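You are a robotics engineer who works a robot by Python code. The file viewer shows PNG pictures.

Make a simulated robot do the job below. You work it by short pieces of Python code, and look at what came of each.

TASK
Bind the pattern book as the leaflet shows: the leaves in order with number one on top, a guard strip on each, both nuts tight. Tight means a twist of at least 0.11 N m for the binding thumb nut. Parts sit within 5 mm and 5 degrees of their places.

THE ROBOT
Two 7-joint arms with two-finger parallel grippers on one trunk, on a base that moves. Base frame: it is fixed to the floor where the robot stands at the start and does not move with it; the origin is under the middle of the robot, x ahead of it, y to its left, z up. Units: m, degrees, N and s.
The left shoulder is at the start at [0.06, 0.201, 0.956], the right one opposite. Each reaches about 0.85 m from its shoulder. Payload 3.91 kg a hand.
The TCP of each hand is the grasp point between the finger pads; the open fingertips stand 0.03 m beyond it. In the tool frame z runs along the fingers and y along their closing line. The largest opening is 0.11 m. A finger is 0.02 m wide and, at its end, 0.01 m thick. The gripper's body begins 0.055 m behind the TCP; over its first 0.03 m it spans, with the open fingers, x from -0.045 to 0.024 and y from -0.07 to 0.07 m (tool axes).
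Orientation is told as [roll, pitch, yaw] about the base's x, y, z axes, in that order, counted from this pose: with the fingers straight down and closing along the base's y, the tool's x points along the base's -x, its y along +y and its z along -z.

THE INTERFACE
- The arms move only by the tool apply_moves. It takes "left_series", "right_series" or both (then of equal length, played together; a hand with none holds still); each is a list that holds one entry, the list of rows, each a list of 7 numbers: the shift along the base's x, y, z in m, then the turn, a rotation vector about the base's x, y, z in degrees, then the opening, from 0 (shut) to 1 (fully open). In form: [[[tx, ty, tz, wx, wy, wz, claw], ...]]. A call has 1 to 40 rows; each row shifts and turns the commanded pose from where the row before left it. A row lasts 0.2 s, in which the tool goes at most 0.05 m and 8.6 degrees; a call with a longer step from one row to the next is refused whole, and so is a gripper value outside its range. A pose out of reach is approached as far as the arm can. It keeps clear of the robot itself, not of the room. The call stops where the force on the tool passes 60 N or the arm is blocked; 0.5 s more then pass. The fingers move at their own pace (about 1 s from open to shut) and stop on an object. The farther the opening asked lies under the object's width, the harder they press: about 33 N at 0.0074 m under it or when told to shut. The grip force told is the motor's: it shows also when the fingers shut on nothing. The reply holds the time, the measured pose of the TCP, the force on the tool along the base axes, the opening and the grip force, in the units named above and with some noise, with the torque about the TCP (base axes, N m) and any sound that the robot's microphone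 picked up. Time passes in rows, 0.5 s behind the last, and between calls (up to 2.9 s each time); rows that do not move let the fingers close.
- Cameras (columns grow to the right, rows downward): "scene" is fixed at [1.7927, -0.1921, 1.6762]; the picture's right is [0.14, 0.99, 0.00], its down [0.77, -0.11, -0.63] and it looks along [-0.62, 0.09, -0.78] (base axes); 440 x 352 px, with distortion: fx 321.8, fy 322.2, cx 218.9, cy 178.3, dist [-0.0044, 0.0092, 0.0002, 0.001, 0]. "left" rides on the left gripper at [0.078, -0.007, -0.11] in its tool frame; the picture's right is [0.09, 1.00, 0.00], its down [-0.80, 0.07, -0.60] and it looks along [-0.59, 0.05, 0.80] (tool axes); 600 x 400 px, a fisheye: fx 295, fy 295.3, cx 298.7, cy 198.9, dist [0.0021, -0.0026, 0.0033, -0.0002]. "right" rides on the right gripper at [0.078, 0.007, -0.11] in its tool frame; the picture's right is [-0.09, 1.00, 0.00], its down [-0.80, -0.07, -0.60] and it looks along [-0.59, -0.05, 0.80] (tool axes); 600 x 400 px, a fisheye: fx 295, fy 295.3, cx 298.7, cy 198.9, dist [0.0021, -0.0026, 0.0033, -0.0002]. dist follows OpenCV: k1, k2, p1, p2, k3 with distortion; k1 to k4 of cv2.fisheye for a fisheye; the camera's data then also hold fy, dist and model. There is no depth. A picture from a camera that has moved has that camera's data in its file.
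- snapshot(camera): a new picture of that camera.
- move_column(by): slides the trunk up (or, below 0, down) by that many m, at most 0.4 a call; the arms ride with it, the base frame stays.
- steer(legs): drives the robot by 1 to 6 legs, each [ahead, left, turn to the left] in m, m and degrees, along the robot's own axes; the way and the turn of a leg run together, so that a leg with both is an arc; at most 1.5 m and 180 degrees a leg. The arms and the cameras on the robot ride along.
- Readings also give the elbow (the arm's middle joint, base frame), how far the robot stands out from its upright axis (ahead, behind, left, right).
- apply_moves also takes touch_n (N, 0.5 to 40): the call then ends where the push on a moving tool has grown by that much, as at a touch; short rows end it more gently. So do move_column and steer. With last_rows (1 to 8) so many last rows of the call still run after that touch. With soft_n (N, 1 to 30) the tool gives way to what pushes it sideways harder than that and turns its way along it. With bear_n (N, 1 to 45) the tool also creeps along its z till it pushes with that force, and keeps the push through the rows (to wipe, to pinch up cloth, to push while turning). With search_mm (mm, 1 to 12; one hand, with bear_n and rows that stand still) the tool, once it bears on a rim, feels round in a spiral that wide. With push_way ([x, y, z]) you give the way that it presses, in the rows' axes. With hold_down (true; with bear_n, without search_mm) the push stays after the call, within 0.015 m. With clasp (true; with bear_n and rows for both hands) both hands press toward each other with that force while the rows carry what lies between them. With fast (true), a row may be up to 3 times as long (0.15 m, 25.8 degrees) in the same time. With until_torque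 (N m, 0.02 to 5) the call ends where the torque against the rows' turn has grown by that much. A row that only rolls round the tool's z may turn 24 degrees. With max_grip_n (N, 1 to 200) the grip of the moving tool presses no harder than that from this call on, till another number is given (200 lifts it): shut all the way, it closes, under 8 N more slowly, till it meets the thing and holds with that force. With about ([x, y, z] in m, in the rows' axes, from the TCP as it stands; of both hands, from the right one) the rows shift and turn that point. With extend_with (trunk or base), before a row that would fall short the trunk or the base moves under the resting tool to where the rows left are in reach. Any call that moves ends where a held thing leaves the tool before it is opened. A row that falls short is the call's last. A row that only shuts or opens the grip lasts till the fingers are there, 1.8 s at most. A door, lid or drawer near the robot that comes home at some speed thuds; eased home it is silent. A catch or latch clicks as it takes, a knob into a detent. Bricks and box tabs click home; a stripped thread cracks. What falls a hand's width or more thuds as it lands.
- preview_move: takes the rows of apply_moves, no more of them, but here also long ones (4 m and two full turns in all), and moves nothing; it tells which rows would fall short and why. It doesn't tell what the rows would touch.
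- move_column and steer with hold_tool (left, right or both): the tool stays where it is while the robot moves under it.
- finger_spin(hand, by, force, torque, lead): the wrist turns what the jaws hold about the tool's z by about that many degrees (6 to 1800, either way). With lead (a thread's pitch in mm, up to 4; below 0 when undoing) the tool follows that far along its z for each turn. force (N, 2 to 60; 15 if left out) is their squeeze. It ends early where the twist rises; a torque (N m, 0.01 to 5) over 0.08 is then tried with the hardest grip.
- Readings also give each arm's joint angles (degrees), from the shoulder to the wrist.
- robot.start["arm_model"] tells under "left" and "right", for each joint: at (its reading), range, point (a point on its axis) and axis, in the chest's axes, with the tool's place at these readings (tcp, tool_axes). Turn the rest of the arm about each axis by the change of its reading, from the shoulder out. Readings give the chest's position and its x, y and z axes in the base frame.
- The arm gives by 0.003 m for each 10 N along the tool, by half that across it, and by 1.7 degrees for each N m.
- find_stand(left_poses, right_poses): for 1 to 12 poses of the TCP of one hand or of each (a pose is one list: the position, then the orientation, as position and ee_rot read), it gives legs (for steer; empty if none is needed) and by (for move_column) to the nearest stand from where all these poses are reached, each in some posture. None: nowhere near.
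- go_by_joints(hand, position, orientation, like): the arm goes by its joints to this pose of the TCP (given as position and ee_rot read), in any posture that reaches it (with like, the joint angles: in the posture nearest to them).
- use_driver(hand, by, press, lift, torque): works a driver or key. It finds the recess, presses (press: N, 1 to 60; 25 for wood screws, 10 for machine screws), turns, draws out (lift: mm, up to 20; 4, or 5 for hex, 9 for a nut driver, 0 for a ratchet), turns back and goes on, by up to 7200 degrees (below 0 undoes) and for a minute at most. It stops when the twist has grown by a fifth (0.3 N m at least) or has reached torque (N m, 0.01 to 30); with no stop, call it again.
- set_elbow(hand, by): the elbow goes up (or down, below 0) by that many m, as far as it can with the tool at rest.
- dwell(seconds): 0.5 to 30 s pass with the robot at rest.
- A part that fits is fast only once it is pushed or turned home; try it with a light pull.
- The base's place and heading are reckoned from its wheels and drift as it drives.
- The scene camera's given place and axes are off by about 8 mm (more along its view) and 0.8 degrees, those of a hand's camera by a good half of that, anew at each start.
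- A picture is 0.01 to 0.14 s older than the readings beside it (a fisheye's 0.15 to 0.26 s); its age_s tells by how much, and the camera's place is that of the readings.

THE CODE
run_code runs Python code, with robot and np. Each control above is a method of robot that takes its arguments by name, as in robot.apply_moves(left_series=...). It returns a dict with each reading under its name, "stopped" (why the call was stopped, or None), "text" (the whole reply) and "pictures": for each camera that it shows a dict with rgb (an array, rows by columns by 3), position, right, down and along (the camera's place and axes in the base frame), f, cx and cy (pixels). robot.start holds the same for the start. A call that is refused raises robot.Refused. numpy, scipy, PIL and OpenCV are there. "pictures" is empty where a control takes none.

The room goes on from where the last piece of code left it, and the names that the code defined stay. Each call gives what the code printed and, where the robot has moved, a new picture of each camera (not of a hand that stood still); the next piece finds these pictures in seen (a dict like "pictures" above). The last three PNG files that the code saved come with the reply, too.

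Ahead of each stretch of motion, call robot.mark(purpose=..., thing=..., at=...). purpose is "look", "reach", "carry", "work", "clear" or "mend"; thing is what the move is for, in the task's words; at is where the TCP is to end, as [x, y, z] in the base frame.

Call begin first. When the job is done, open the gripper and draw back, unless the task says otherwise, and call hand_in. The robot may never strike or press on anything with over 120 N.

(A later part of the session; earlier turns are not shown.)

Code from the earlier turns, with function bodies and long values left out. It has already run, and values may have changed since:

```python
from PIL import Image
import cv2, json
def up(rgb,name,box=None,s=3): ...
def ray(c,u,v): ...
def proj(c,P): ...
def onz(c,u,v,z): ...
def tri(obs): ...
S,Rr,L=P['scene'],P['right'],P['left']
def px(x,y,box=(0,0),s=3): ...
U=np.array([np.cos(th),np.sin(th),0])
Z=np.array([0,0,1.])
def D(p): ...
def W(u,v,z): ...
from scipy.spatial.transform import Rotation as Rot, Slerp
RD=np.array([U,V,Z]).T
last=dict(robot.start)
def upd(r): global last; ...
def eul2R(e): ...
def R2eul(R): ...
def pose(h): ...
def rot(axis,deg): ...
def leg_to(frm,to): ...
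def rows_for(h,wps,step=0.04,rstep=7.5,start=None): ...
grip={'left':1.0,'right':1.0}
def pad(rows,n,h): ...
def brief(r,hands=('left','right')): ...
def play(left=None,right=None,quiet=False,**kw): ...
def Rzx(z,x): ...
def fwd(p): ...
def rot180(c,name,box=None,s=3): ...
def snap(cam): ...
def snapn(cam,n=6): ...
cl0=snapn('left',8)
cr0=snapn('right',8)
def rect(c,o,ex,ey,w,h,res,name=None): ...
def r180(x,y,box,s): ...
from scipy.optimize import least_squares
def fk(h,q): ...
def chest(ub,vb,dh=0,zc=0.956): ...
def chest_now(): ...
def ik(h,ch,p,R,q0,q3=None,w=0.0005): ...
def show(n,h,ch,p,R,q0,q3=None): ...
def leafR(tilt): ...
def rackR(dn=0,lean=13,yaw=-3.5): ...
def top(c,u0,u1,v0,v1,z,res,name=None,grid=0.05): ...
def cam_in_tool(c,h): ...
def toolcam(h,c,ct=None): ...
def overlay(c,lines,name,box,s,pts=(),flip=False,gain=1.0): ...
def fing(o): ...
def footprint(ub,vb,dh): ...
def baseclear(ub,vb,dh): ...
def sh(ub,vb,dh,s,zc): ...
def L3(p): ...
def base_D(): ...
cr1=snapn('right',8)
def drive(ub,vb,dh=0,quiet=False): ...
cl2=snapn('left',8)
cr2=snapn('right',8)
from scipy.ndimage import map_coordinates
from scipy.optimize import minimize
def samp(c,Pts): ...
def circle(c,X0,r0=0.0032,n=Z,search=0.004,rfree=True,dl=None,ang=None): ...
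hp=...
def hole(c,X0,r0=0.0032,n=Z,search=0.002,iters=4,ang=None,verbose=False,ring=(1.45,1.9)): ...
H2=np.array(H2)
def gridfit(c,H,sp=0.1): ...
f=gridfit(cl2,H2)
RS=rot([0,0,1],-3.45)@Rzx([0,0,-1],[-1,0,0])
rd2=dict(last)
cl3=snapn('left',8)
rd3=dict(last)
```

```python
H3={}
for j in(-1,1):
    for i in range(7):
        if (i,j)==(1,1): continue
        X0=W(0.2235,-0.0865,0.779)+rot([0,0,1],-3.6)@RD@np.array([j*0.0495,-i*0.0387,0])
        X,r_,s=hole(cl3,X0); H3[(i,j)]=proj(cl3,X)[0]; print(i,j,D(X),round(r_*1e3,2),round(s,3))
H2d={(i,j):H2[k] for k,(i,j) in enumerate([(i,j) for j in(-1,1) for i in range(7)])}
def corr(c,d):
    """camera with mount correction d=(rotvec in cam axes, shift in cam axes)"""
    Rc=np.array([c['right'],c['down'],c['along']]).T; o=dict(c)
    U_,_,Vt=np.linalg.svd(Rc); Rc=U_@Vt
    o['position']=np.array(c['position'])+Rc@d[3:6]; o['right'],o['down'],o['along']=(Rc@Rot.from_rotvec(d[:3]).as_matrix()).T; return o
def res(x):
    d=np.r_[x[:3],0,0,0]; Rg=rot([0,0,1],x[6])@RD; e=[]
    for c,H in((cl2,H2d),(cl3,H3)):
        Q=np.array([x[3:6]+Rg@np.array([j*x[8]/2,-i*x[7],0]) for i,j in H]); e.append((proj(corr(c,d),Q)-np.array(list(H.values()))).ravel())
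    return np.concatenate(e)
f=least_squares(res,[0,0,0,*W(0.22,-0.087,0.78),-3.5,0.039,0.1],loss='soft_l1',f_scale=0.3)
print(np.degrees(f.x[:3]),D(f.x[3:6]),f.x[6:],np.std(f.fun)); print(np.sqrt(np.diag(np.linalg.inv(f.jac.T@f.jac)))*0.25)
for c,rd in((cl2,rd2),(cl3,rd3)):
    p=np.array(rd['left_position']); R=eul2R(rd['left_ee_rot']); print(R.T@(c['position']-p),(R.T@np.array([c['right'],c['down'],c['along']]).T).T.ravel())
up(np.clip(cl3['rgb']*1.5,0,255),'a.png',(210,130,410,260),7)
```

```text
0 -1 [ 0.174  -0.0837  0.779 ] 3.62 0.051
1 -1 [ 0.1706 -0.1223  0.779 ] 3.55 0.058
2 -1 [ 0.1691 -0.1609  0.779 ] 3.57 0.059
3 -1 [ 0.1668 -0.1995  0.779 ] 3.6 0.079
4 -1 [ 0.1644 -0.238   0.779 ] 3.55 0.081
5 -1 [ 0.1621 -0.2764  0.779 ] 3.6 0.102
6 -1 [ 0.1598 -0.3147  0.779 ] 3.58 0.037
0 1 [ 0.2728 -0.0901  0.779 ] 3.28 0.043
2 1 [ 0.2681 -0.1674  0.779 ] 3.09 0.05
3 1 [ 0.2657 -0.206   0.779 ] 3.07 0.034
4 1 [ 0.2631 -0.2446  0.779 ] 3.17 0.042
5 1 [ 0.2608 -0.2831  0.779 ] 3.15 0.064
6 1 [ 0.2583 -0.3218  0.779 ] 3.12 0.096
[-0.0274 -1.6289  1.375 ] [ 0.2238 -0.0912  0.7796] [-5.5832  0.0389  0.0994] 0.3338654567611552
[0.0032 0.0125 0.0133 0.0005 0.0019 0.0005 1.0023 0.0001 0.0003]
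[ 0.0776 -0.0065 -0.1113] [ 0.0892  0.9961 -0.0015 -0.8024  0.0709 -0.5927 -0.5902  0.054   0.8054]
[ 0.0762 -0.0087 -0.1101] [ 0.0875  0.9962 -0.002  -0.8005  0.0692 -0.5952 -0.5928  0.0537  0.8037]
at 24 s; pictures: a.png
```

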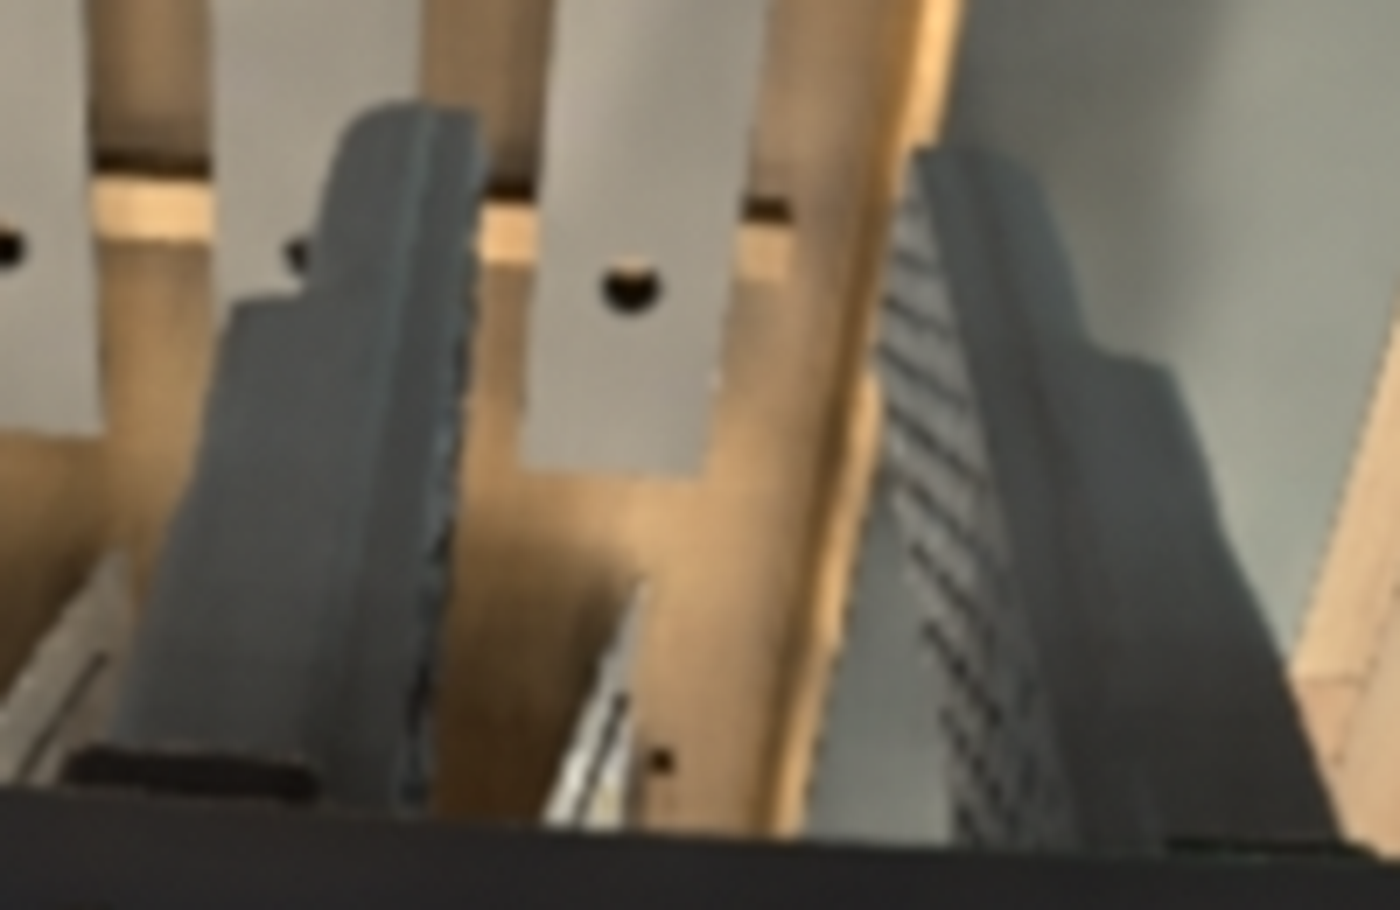

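```python
def tiles(items,name,half=14,s=14,gain=1.5,cols=4):
    ims=[]
    for c,u,v in items:
        u=int(round(u)); v=int(round(v))
        a=np.asarray(c['rgb'],np.float32); a=np.pad(a,((half,half),(half,half),(0,0)),mode='edge')[v:v+2*half,u:u+2*half]
        a=cv2.resize(a,None,fx=s,fy=s,interpolation=cv2.INTER_CUBIC); lo,hi=np.percentile(a,[0.5,99.5]); a=np.ascontiguousarray(np.clip((a-lo)/(hi-lo)*255,0,255).astype(np.uint8))
        for k in range(0,2*half,2):
            x=int((k+0.5)*s); cv2.line(a,(x,0),(x,5),(255,0,0),1); cv2.line(a,(0,x),(5,x),(255,0,0),1)
        cv2.putText(a,'%d,%d'%(u-half,v-half),(10,22),0,0.5,(255,0,0),1); ims.append(a)
    while len(ims)%cols: ims.append(ims[0]*0)
    Image.fromarray(np.vstack([np.hstack(ims[i:i+cols]) for i in range(0,len(ims),cols)])).save(name)
tiles([(L,200,148),(L,204,172),(L,412,162),(L,403,184),(cl0,200,148),(cl0,204,172),(cl0,412,162),(cl0,403,184),(cl2,274,148),(cl2,345,156),(cl3,274,148),(cl3,345,156)],'a.png',half=12,s=14)
tiles([(cr0,195,163),(cr0,205,186),(cr0,405,148),(cr0,400,172),(Rr,195,163),(Rr,205,186),(Rr,405,148),(Rr,400,172),(cr1,274,156),(cr1,327,151),(cr2,274,156),(cr2,327,151)],'b.png',half=12,s=14)
tiles([(cl3,144,258),(cl3,222,267),(cl3,422,275),(cl3,483,273),(cr2,134,273),(cr2,198,274),(cr2,395,265),(cr2,467,256),(cr0,134,273),(cr0,198,274),(cr0,395,265),(cr0,467,256)],'c.png',half=12,s=14)
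```

```text
at 24 s; pictures: a.png, b.png, c.png
```

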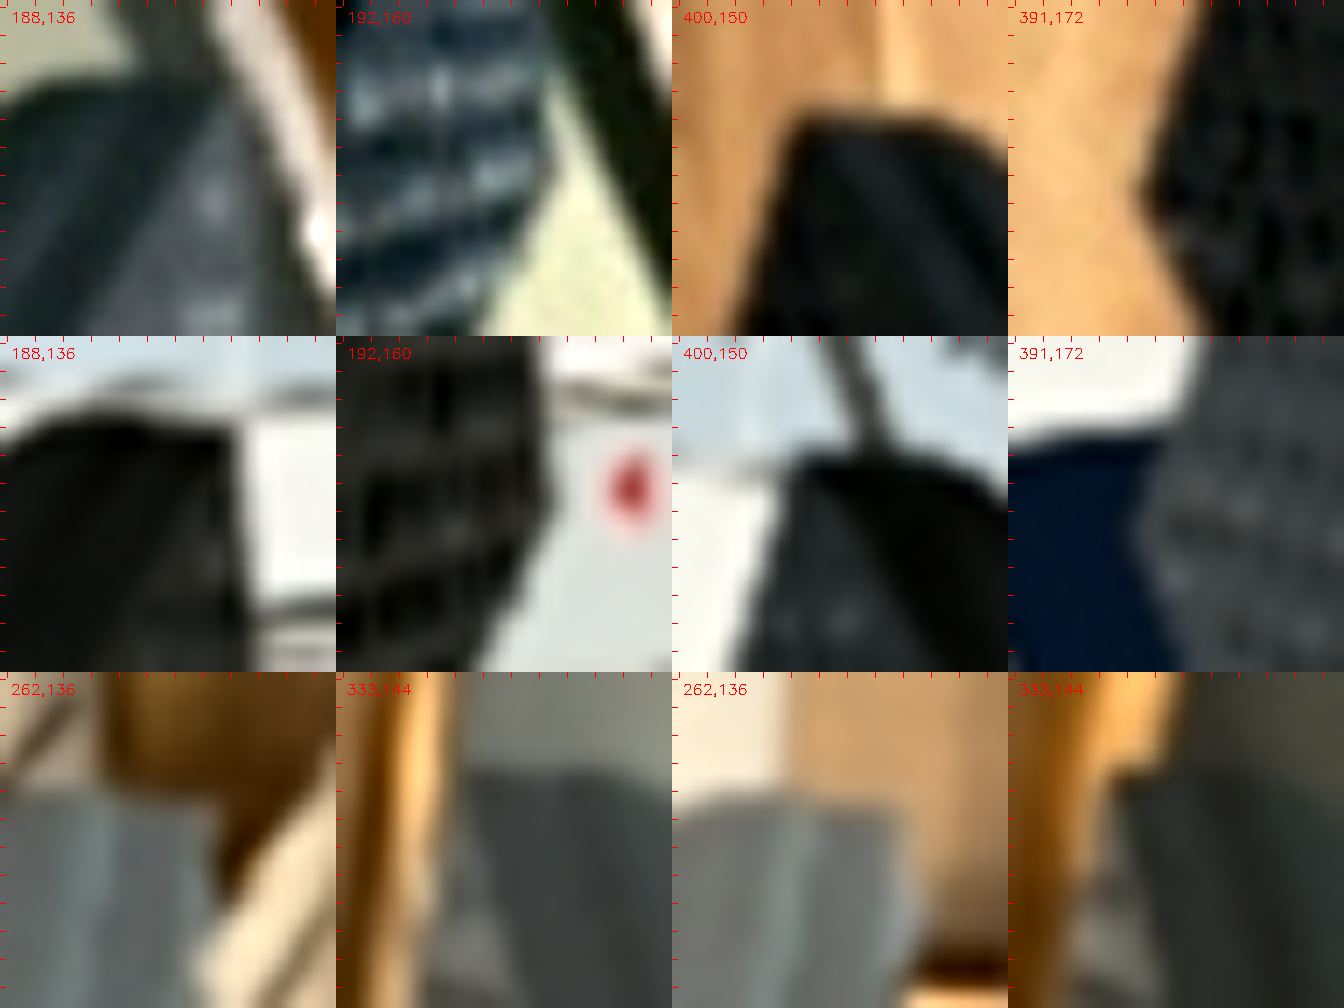

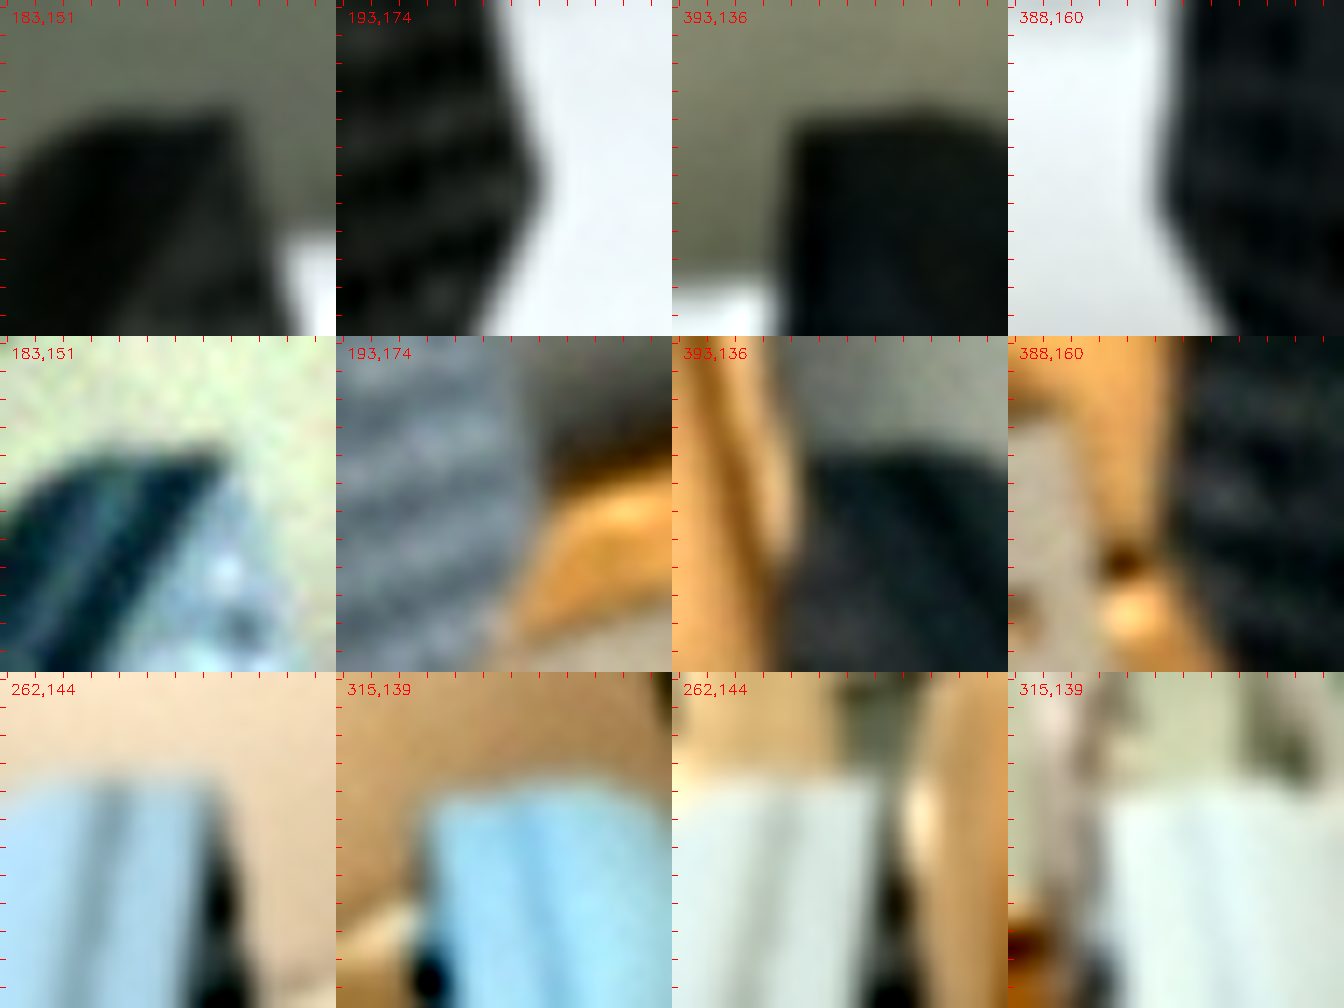

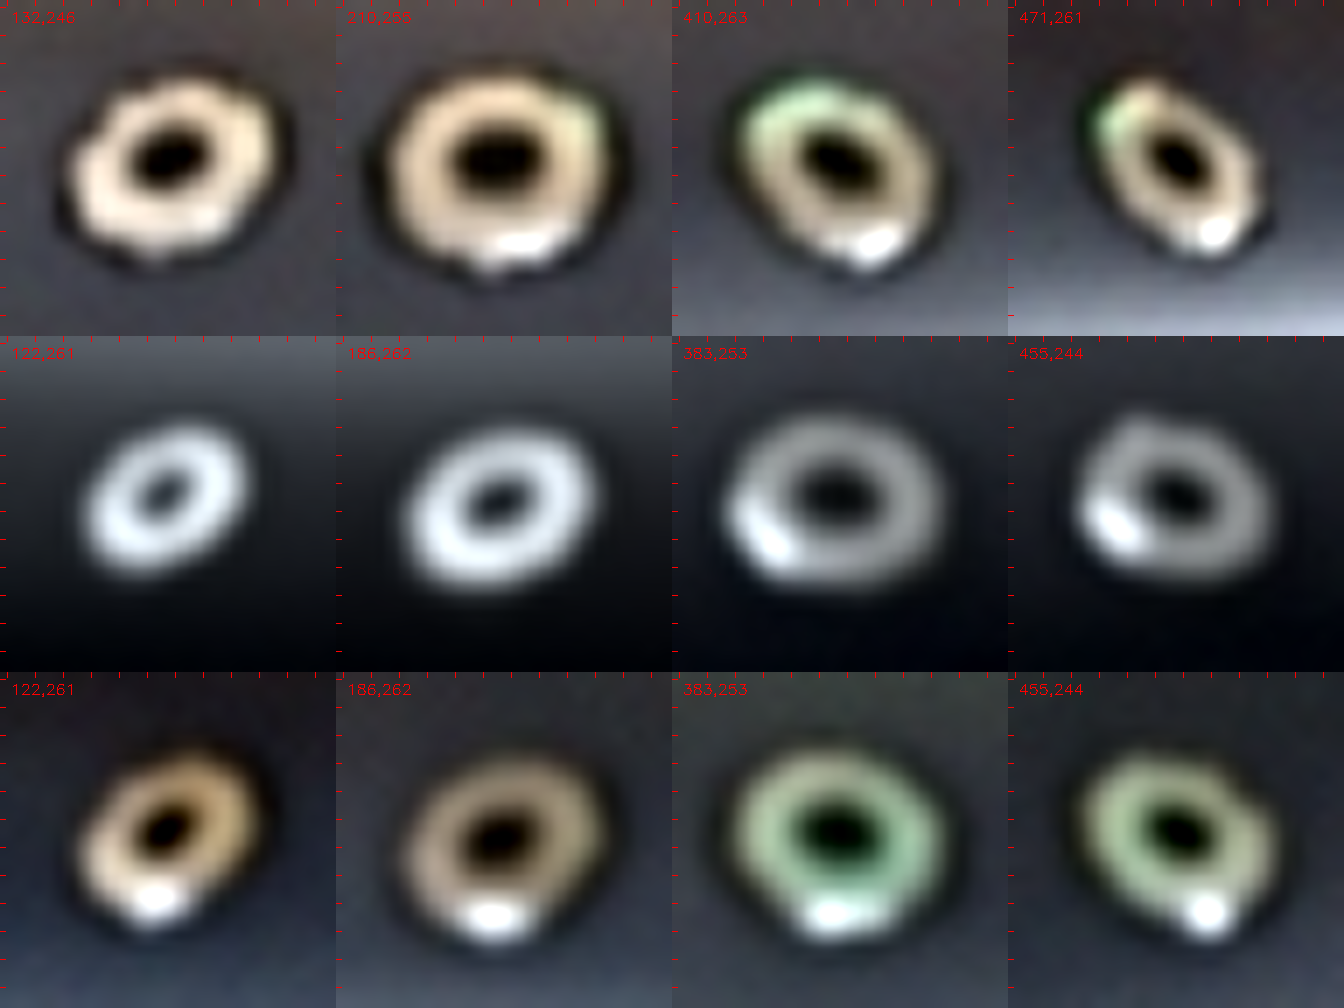

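```python
def ortho(M): u,_,vt=np.linalg.svd(M); return u@vt
RcL=ortho(np.array([[0.0881,0.9961,0],[-0.8013,0.0709,-0.5941],[-0.5918,0.0524,0.8044]]).T)
RcR=ortho(np.array([[-0.0881,0.9961,0],[-0.8013,-0.0709,-0.5941],[-0.5918,-0.0524,0.8044]]).T)
MOUNT={'left':(np.array([0.078,-0.007,-0.11]),RcL),'right':(np.array([0.078,0.007,-0.11]),RcR)}
def tool_from_cam(c,h):
    t,Rm=MOUNT[h]; Rc=ortho(np.array([c['right'],c['down'],c['along']]).T); R=Rc@Rm.T
    return np.array(c['position'])-R@t,R
FO={'left':[('n',-0.055,204.5,141.8),('f',-0.055,207.4,171.6),('n',0.055,408.1,157.5),('f',0.055,399.7,185.6),('n',-0.0163,276.9,144.9),('n',0.0163,341.2,150.6),('n',-0.01535,277.6,145.0),('n',0.01535,339.9,150.8)],
    'right':[('n',-0.055,199.3,158.2),('f',-0.055,207.8,186.9),('n',0.055,400.9,144.1),('f',0.055,398.2,174.1),('n',-0.011,277.1,151.1),('n',0.011,321.1,147.3)]}
SC={'left':[(143.6,256.9),(221.0,265.9),(421.5,274.1),(482.8,272.0)],'right':[(133.4,271.8),(197.1,273.4),(394.3,264.0),(466.9,255.1)]}
def grip_res(dL,dR,g):
    a,zt_,dy,sx,sz,y1,y2=g; e=[]
    for h,d in(('left',dL),('right',dR)):
        c=corr(toolcam(h,cl0,MOUNT[h]),d)
        Q=[(a if k=='n' else -a,y+np.sign(y)*dy,zt_) for k,y,_,_ in FO[h]]
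        e.append(((proj(c,Q)-np.array([x[2:] for x in FO[h]]))/0.4).ravel())
        Q=[(sx,y,sz) for y in(-y1,-y2,y2,y1)]
        e.append(((proj(c,Q)-np.array(SC[h]))/0.15).ravel())
        e.append(d[:3]/np.radians(0.5)); e.append(d[3:]/0.0025)
    e.append([(a-0.0095)/0.001,(zt_-0.029)/0.001,dy/0.0005])
    return np.concatenate(e)
def res(x):
    dL,dR,g,s=x[:6],x[6:12],x[12:19],x[19:]
    e=[grip_res(dL,dR,g)]; Rg=rot([0,0,1],s[3])@RD
    for c,H in((cl2,H2d),(cl3,H3)):
        Q=np.array([s[:3]+Rg@np.array([j*s[5]/2,-i*s[4],0]) for i,j in H]); e.append(((proj(corr(c,dL),Q)-np.array(list(H.values())))/0.3).ravel())
    return np.concatenate(e)
x0=np.r_[np.zeros(12),0.0095,0.029,0,0.024,-0.06,0.05,0.025,W(0.22,-0.087,0.78),-3.5,0.039,0.1]
f=least_squares(res,x0,loss='soft_l1',x_scale='jac'); x=f.x; sd=np.sqrt(np.diag(np.linalg.inv(f.jac.T@f.jac)))
print('L',np.degrees(x[:3]),x[3:6]*1e3,'\n sd',np.degrees(sd[:3]),sd[3:6]*1e3); print('R',np.degrees(x[6:9]),x[9:12]*1e3,'\n sd',np.degrees(sd[6:9]),sd[9:12]*1e3)
print('g',x[12:19]*1e3,'strip',D(x[19:22]),x[22:],sd[19:]); print(np.round(f.fun,1))
DEL={'left':x[:6].copy(),'right':x[6:12].copy()}; xcal=x.copy()
for c,rd in((cl2,rd2),(cl3,rd3)):
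    p,R=tool_from_cam(c,'left'); print(D(p),R2eul(R),D(rd['left_position']))
```

```text
L [-0.2551 -0.3591  0.217 ] [-3.6529 -1.169  -0.0008] 
 sd [0.0784 0.09   0.0438] [0.2708 0.5819 0.8874]
R [ 0.0706  0.0816 -0.4026] [-1.2155 -0.8554 -2.0793] 
 sd [0.1213 0.0921 0.0404] [0.2052 0.6082 0.8883]
g [  9.5785  28.9981   0.761   24.9365 -65.4544  45.1612  24.7743] strip [ 0.2235 -0.0914  0.7793] [-3.9689  0.0387  0.0992] [0.0005 0.0002 0.0012 0.0876 0.0001 0.0003]
[ 0.4 -0.5  0.2  1.1  1.2 -0.4  0.3  0.3 -0.9  0.9  0.  -0.8  1.8  0.9 -1.1 -1.7  0.  -1.  -0.1  0.5 -0.1  0.1 -0.   0.1 -0.5 -0.7  0.4 -1.5 -0.5 -0.   1.
  0.4  0.1 -0.7  1.3 -0.1 -0.  -0.5  0.1 -0.2  0.5  1.4 -1.9  0.   0.6  0.3  0.6  0.  -1.5 -0.3  0.1  0.2 -0.8 -0.5 -0.3 -0.8  0.1 -0.   1.5 -1.6  1.4 -1.7
  3.8 -1.   1.1 -0.7  1.8 -0.4  0.1 -0.5 -0.2  0.1 -0.8 -1.1 -0.3 -0.  -0.2 -0.4 -0.4  0.4 -0.4  0.5 -0.9  1.  -0.   1.2  0.8  0.9 -0.3  0.3  4.3 -0.5 -0.1
 -0.8 -0.5 -1.5 -0.6 -2.  -0.8 -2.4 -0.8  1.6  0.9  1.2  0.1  1.  -0.1  1.   0.2  0.5 -0.3  1.  -0.3]
[ 0.2443 -0.1199  1.0331] [ 0.274   0.008  12.6586] [ 0.244  -0.1206  1.032 ]
[ 0.2227 -0.0927  0.8817] [ 0.219  -0.2683 13.6663] [ 0.2208 -0.091   0.8815]
at 24 s; pictures: none, as the robot has not moved
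```

```python
def cam(h,n=6):
    c=snapn(h,n); o=corr(c,DEL[h]); o['raw']=c; o['tool']=tool_from_cam(c,h); return o
def pose(h): return tool_from_cam(snap(h),h)
def Rdown(xdir_deg):
    a=np.radians(xdir_deg); return Rzx([0,0,-1],[np.cos(a),np.sin(a),0])
RS=Rdown(180-3.9)
r=play(left=rows_for('left',[(W(0.2235,-0.0914,0.818),RS,0.242,3)]))
c4=cam('left'); print(D(c4['tool'][0]),R2eul(c4['tool'][1]))
for j in(-1,1):
    X,r_,s=hole(c4,W(0.2235,-0.0914,0.7793)+rot([0,0,1],-3.9)@U*j*0.05); print(D(X),r_,s)
top(c4,0.1,0.35,-0.2,-0.02,0.7793,0.00025,'a.png');
```

```text
t 24.6 stopped: None
  left D [ 0.2223 -0.0922  0.8164] rot [0.0, 0.4, 13.1] F [0.1, -0.3, 0.4] T [0.02, -0.02, -0.02] open 0.0267 grip 0.0 
     q [-34.0, 58.0, -12.9, 112.7, -19.9, 19.8, 132.4] elbow [ 0.3037 -0.02    1.3144]
  > left joints allow a turn about the tool's z of: [340.0, -110.0]
[ 0.2231 -0.0934  0.816 ] [-0.0598  0.3678 13.1726]
[ 0.1723 -0.0892  0.7793] 0.0037191806317336614 0.032162527013015474
[ 0.2699 -0.0961  0.7793] 0.0032788499875367493 0.060444568080151306
at 25 s; pictures: scene, left, a.png
```

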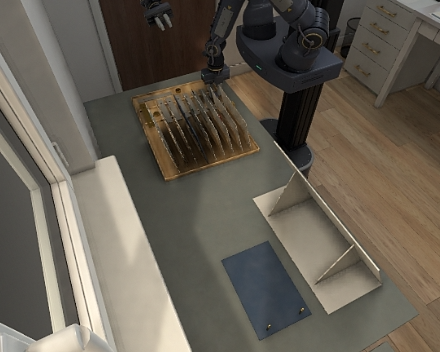

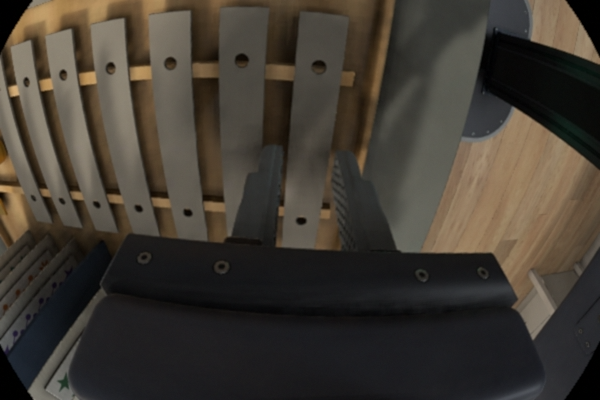

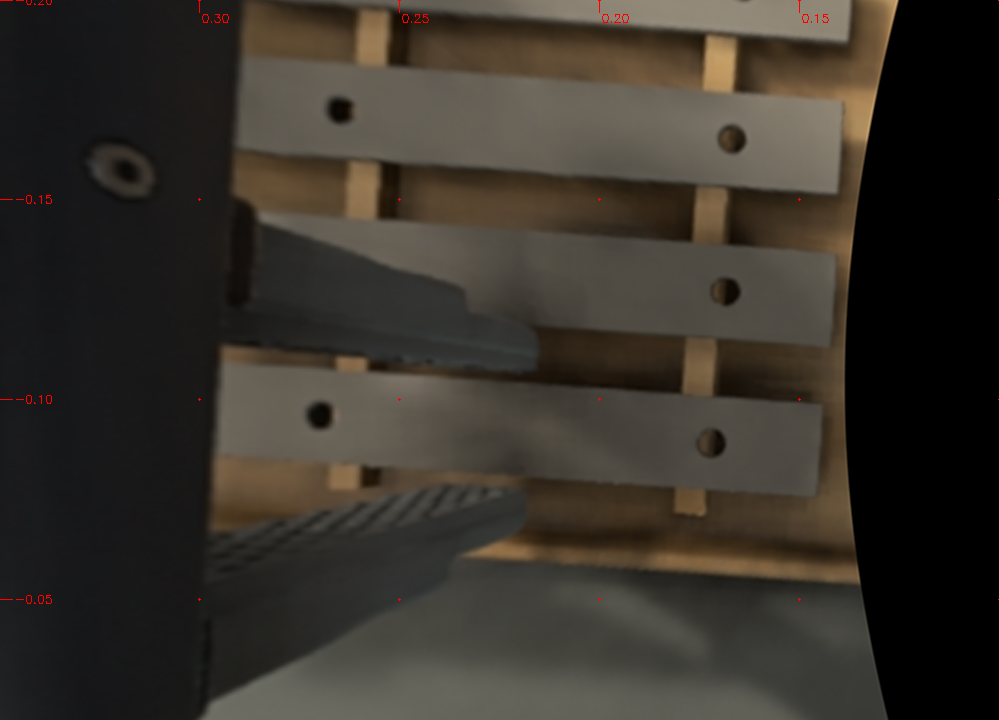

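```python
def row(d=(0,0,0),w=(0,0,0),o=None,h=None):
    return [*L3(RD@np.array(d,float)),*L3(RD@np.array(w,float)),float(o if o is not None else grip[h])]
r=play(left=[row((-0.001,0.0003,-0.0075),o=0.242)]*2,touch_n=4)
if not r['stopped']:
    r=play(left=[row(o=0.0)],max_grip_n=25)
c5=cam('left')
up(c5['rgb']*1.0,'a.png',(180,0,440,260),4)
```

```text
t 25.6 stopped: None
  left D [ 0.2221 -0.0911  0.8013] rot [-0.1, 0.4, 13.1] F [-0.7, -0.5, 0.0] T [0.01, 0.0, 0.0] open 0.0267 grip 0.0 
     q [-33.5, 60.5, -12.8, 112.0, -21.5, 18.0, 134.0] elbow [ 0.2979 -0.0249  1.3026]
  > left joints allow a turn about the tool's z of: [350.0, -110.0]
t 26.7 stopped: None
  left D [ 0.2225 -0.0908  0.8013] rot [0.1, 0.4, 13.1] F [0.9, 0.1, 2.8] T [-0.03, 0.04, -0.03] open 0.0229 grip 23.1 
     q [-33.4, 60.5, -12.7, 111.9, -21.4, 18.3, 133.9] elbow [ 0.2984 -0.0226  1.3048]
  > left joints allow a turn about the tool's z of: [350.0, -110.0]
at 27 s; pictures: scene, left, a.png
```

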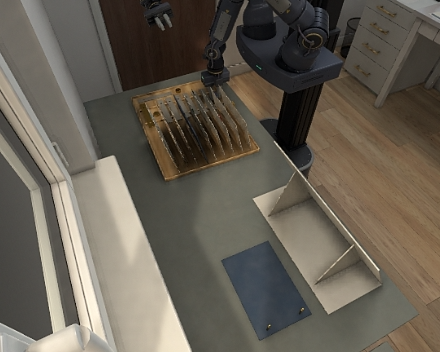

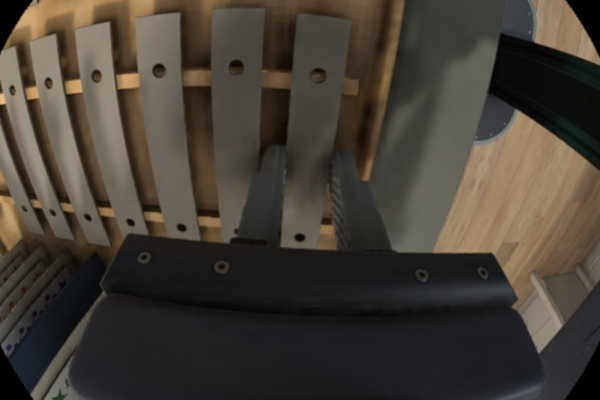

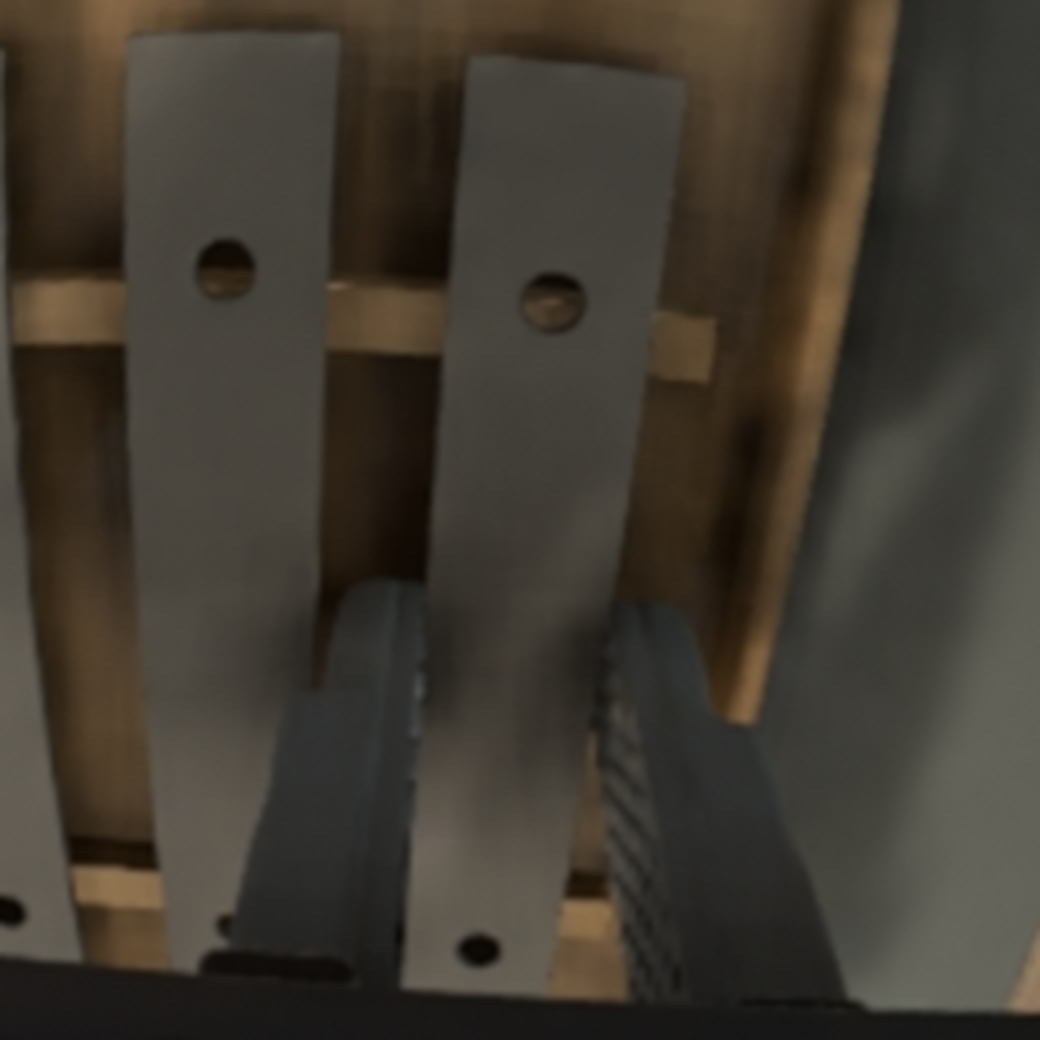

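```python
CL2=corr(cl2,DEL['left']); CR2=corr(cr2,DEL['right']); CL3=corr(cl3,DEL['left'])
up(np.clip(cl2['rgb']*1.2,0,255),'a.png',(40,110,340,260),5)
up(np.clip(cr2['rgb']*1.3,0,255),'b.png',(250,70,460,250),7)
```

```text
at 27 s; pictures: a.png, b.png
```

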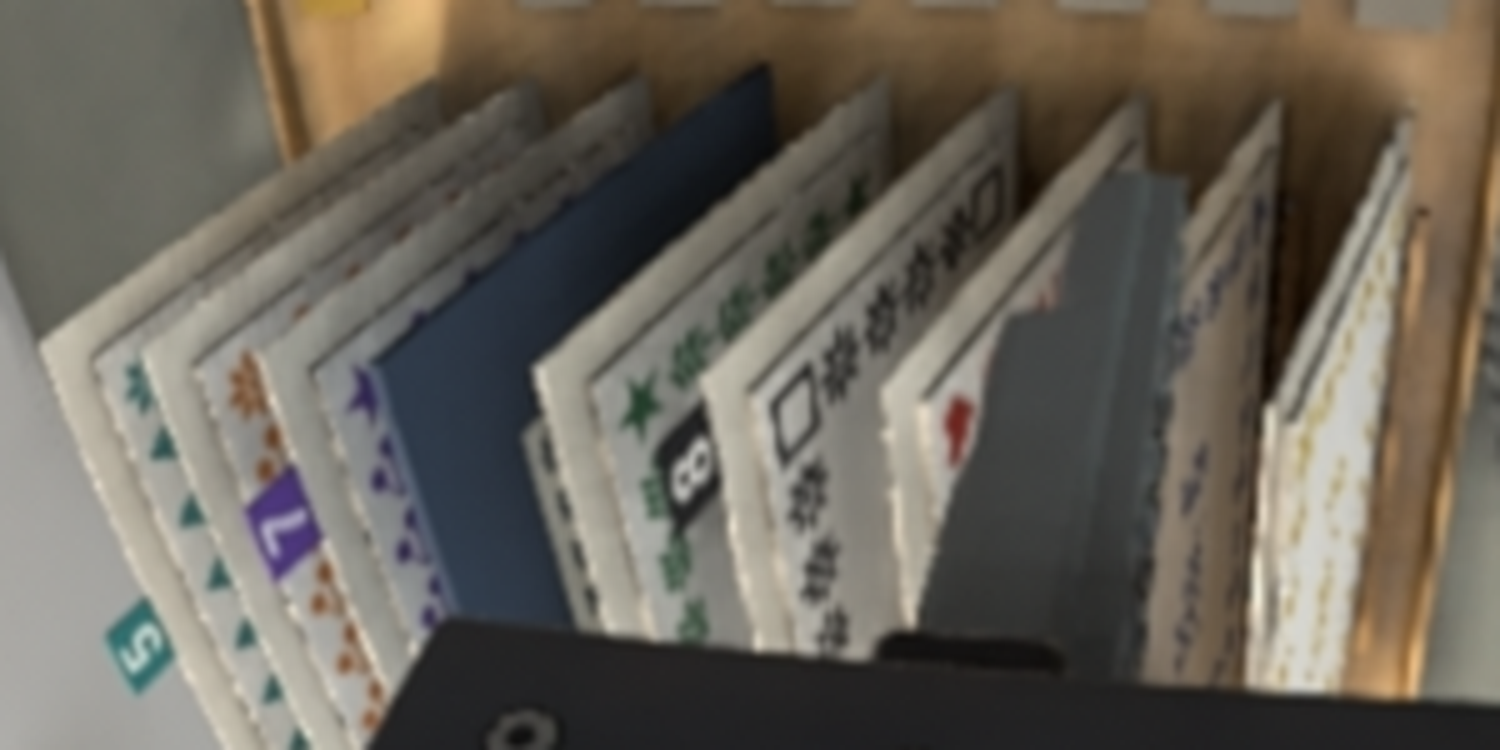

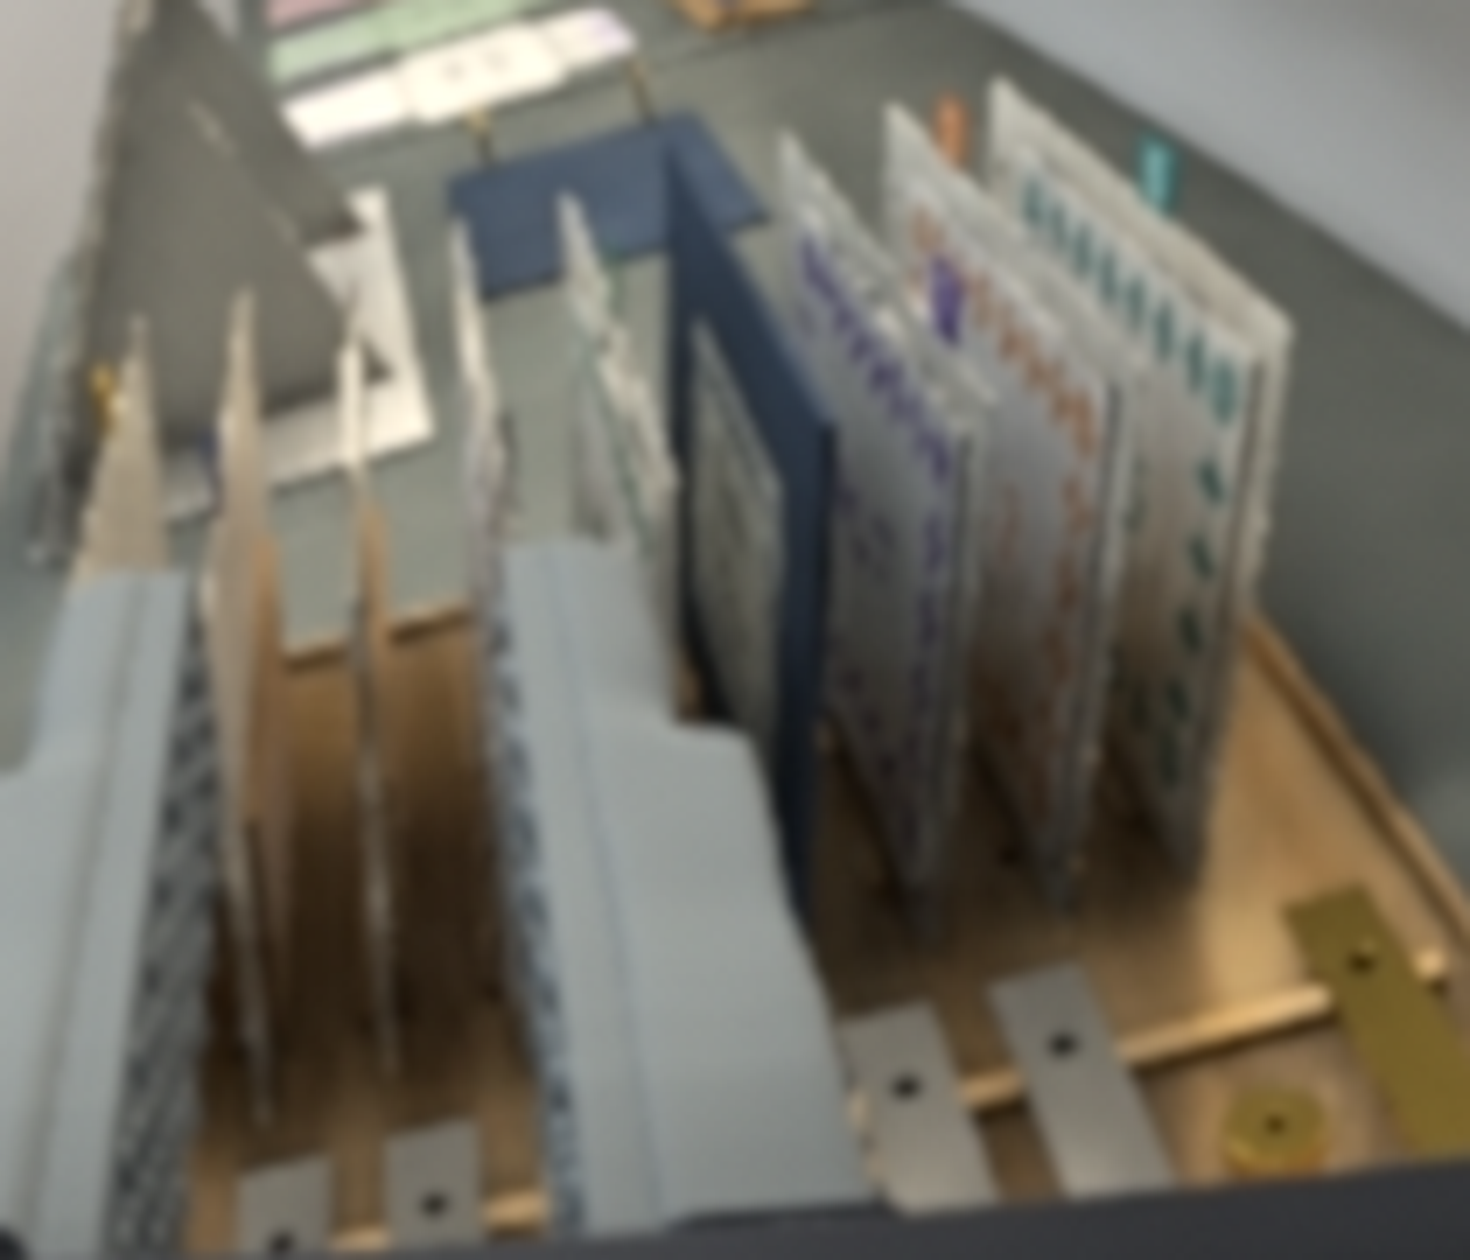

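```python
obsL=[('bf',k,*px(x,y,(40,110),5)) for k,(x,y) in enumerate([(1412,104),(1281,98),(1142,93),(1015,85),(887,72),(768,62),(645,70),(532,77),(437,75)])]
obsL+=[('tf',k,*px(x,y,(40,110),5)) for k,(x,y) in {0:(1266,402),2:(882,385),3:(700,377),4:(532,368),5:(370,362),6:(253,350),7:(140,346),8:(40,343)}.items()]
obsR=[('ts',k,*px(x,y,(250,70),7)) for k,(x,y) in {0:(140,315),1:(246,285),3:(455,215),4:(565,187),5:(668,140),6:(787,128),7:(892,100),8:(997,73)}.items()]
obsR+=[('tf',k,*px(x,y,(250,70),7)) for k,(x,y) in {5:(832,425),8:(1296,322),4:(680,480)}.items()]
obsR+=[('bf',k,*px(x,y,(250,70),7)) for k,(x,y) in {1:(265,1135),2:(392,1085),6:(930,950),7:(1065,920),8:(1190,890)}.items()]
holesR=[(5,*px(906,1086,(250,70),7)),(6,*px(1063,1045,(250,70),7)),(2,*px(434,1202,(250,70),7))]
# tray frame: origin = centre of first strip's top face, axes turned by yaw
T0=xcal[19:22].copy(); Tyaw=xcal[22]
def TR(): return rot([0,0,1],Tyaw)@RD
def leafpt(kind,k,m):
    u0,v0,z0,pit,al,hh,ll,cu,ch=m[:9]; up_=np.array([0,-np.sin(al),np.cos(al)])
    p=np.array([u0-(cu if k==5 else 0),v0-k*pit,z0])
    if kind[0]=='t': p=p+up_*(hh+(ch if k==5 else 0))
    if kind[1]=='s': p=p+np.array([ll+(2*cu if k==5 else 0),0,0])
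    return p
def res(x):
    cR=corr(CR2,x[9:15]); e=[]
    for c,ob in((CL2,obsL),(cR,obsR)):
        Q=np.array([T0+TR()@leafpt(a,k,x) for a,k,_,_ in ob]); e.append(((proj(c,Q)-np.array([o[2:] for o in ob]))/0.6).ravel())
    Q=np.array([T0+TR()@np.array([0.0496,-k*0.0387,0]) for k,_,_ in holesR]); e.append(((proj(cR,Q)-np.array([o[1:] for o in holesR]))/0.3).ravel())
    e+= [x[9:12]/np.radians(0.3),x[12:15]/0.002]
    return np.concatenate(e)
f=least_squares(res,np.r_[0.1,0,-0.01,0.036,0.23,0.154,0.23,0.005,0.005,np.zeros(6)],loss='soft_l1',x_scale='jac'); RK=f.x[:9].copy()
print(RK,np.degrees(RK[4]),np.degrees(f.x[9:12]),f.x[12:]); print(np.round(f.fun,1))
for k in range(9): print(k,D(T0+TR()@leafpt('bf',k,RK)),D(T0+TR()@leafpt('tf',k,RK)))
```

```text
[ 0.1005  0.007  -0.0062  0.0362  0.253   0.1524  0.2338  0.0027  0.0046] 14.496269495008226 [ 0.4711 -0.0075  0.1344] [ 0.0005 -0.0018  0.0013]
[ 0.7 -0.5 -0.1 -1.8  1.6 -2.7 -0.3 -2.  -0.6  1.  -2.5  0.7 -0.2  0.8  0.8 -1.1 -1.6  0.3 -0.4  2.  -1.1  0.2 -0.2 -0.4  1.  -0.2 -0.  -0.4  1.1  1.1  0.3
  0.7 -0.1  0.1 -0.2 -0.  -0.5 -0.9  0.9  0.3  0.6 -0.4  1.6 -0.  -0.6 -0.2 -0.1  0.1 -0.   0.6  1.7 -0.2 -1.   0.8 -0.8  0.3 -1.1 -2.2 -0.4  2.2 -0.1  1.6
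 -0.5  0.2  0.8 -1.1  0.2 -0.4 -0.3 -0.6  0.5  0.3  1.6 -0.   0.4  0.3 -0.9  0.6]
0 [ 0.3243 -0.0914  0.773 ] [ 0.3216 -0.1295  0.9206]
1 [ 0.3218 -0.1275  0.773 ] [ 0.3191 -0.1656  0.9206]
2 [ 0.3192 -0.1637  0.773 ] [ 0.3166 -0.2017  0.9206]
3 [ 0.3167 -0.1998  0.773 ] [ 0.3141 -0.2378  0.9206]
4 [ 0.3142 -0.2359  0.773 ] [ 0.3116 -0.2739  0.9206]
5 [ 0.3091 -0.2718  0.773 ] [ 0.3064 -0.311   0.925 ]
6 [ 0.3092 -0.3081  0.773 ] [ 0.3066 -0.3462  0.9206]
7 [ 0.3067 -0.3443  0.773 ] [ 0.3041 -0.3823  0.9206]
8 [ 0.3042 -0.3804  0.773 ] [ 0.3016 -0.4184  0.9206]
at 27 s; pictures: none, as the robot has not moved
```

```python
def leaf_grasp(k,s=0.10,depth=0.01):
    al=RK[4]; up_=np.array([0,-np.sin(al),np.cos(al)]); nrm=np.array([0,np.cos(al),np.sin(al)])
    p=leafpt('bf',k,RK)+up_*s+np.array([depth,0,0])+nrm*(0.0 if k==5 else 0.0007)
    Rg=TR()@np.array([up_,np.cross([1,0,0],up_),[1,0,0]]).T
    return T0+TR()@p,Rg
def hold(n,h,o=None): return [[0,0,0,0,0,0,grip[h] if o is None else o]]*n
bd=base_D(); pl,Rl=pose('left')
RP=Rdown(90)
pLc=W(bd[0]+0.41,bd[1]-0.59,1.04)
lrows=rows_for('left',[(pl+Z*0.02,Rl,0,1),(pl+Z*0.20,rot(Z,-10)@Rl,0,4),(pLc,RP,0,11)])
pg,Rg=leaf_grasp(3); ppre=pg-Rg[:,2]*0.065
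rrows=hold(6,'right')+rows_for('right',[(ppre,Rg,0.146,9)])
print(robot.preview_move(left_series=[lrows],right_series=[pad(rrows,len(lrows),'right')])['text'])
robot.mark(purpose='reach',thing='leaf 8 (guard strip held in the left hand)',at=L3(pg))
r=play(left=lrows,right=rrows)
cR=cam('right'); cL=cam('left')
def rack_lines(ks): return [[T0+TR()@leafpt(a,k,RK) for a in('bf','tf','ts')] for k in ks]
overlay(cR,rack_lines(range(9)),'a.png',(150,40,450,260),4.5,gain=1.3);
```

```text
every row is in reach
t 31.1 stopped: None
  left D [ 0.6072 -0.308   1.0391] rot [-0.2, 0.1, -73.0] F [-0.6, 0.4, -0.6] T [0.0, 0.0, -0.03] open 0.0229 grip 23.1 
     q [17.8, 43.7, 4.2, 50.6, -22.3, 81.1, -11.7] elbow [ 0.5468 -0.0018  1.2968]
  right D [ 0.259  -0.2197  0.8711] rot [-89.8, 75.6, 103.3] F [-0.4, -1.1, -0.5] T [-0.01, 0.0, 0.01] open 0.0158 grip 0.0 
     q [15.5, 80.6, 19.3, 83.7, -112.1, -55.8, -143.9] elbow [-0.1144 -0.0945  1.1106]
  > left joints allow a turn about the tool's z of: [170.0, -200.0]
  > right joints allow a turn about the tool's z of: [320.0, -30.0]
at 31 s; pictures: scene, right, left, a.png
```

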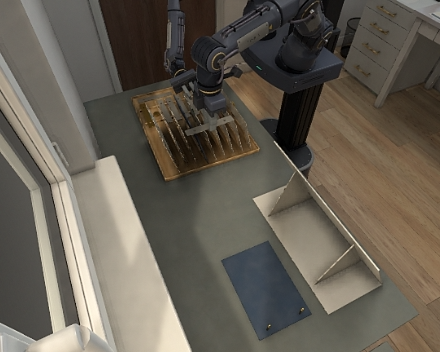

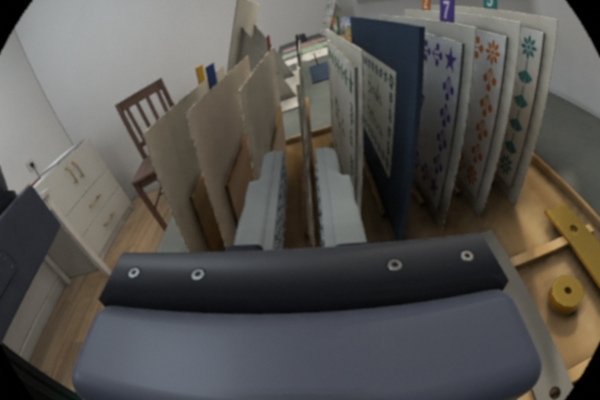

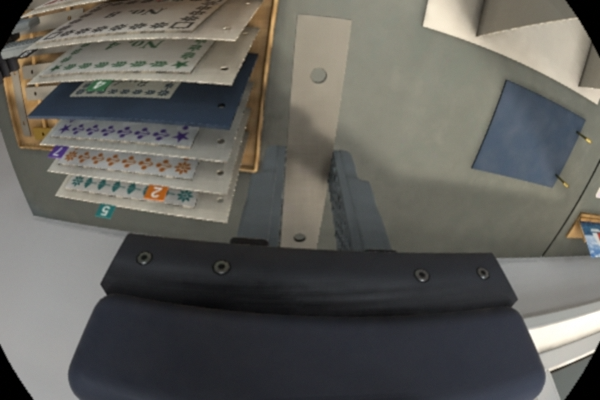

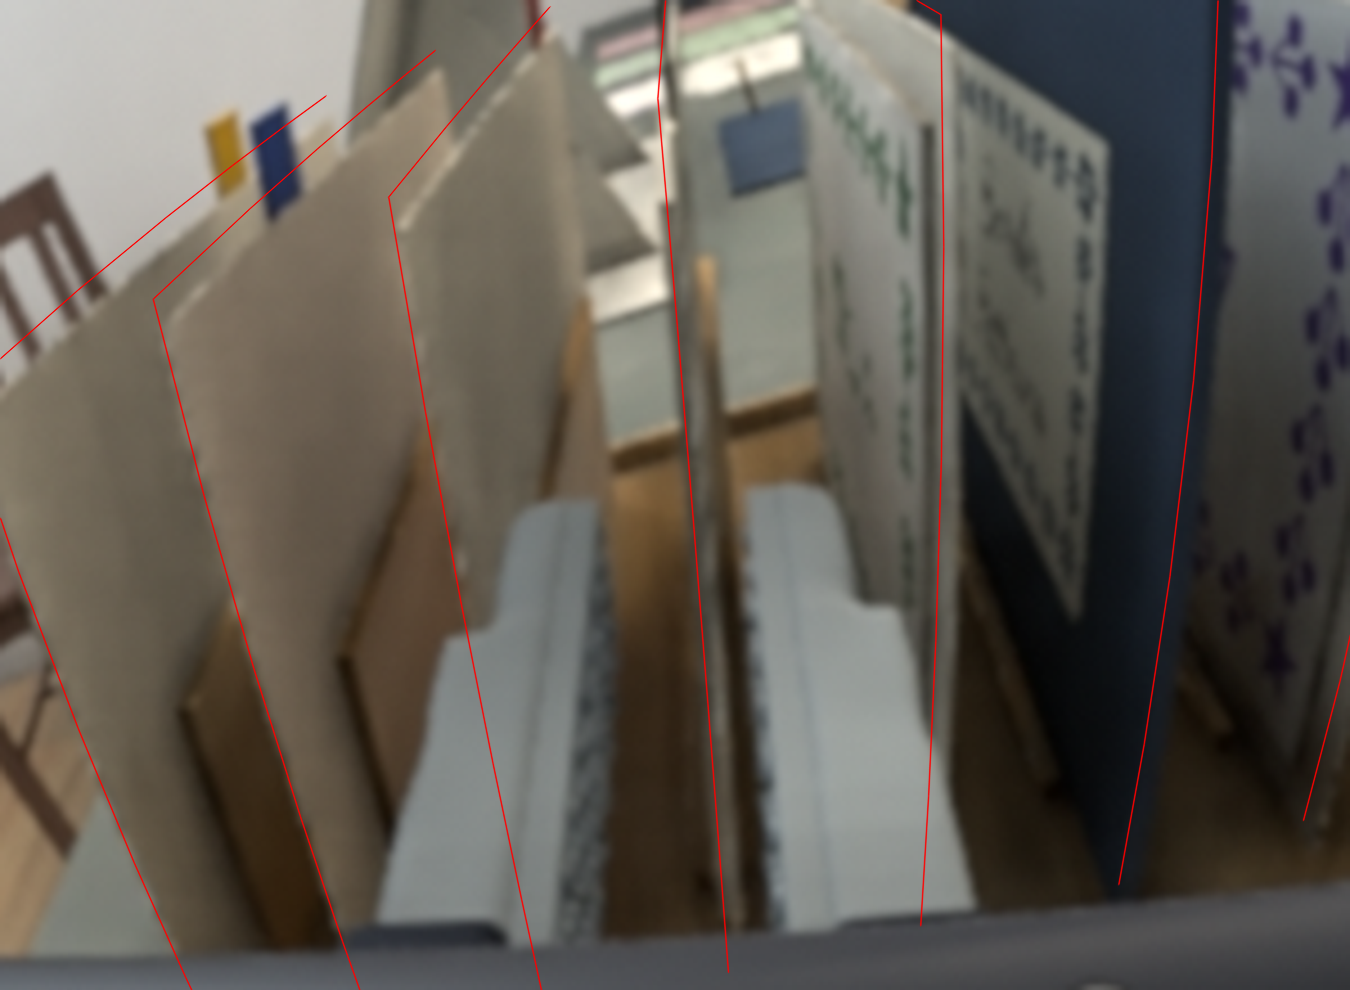

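```python
up(np.clip(cR['rgb']*1.5,0,255),'a.png',(130,0,360,260),5)
up(np.clip(cR['rgb']*1.5,0,255),'b.png',(330,0,600,320),4)
```

```text
at 31 s; pictures: a.png, b.png
```

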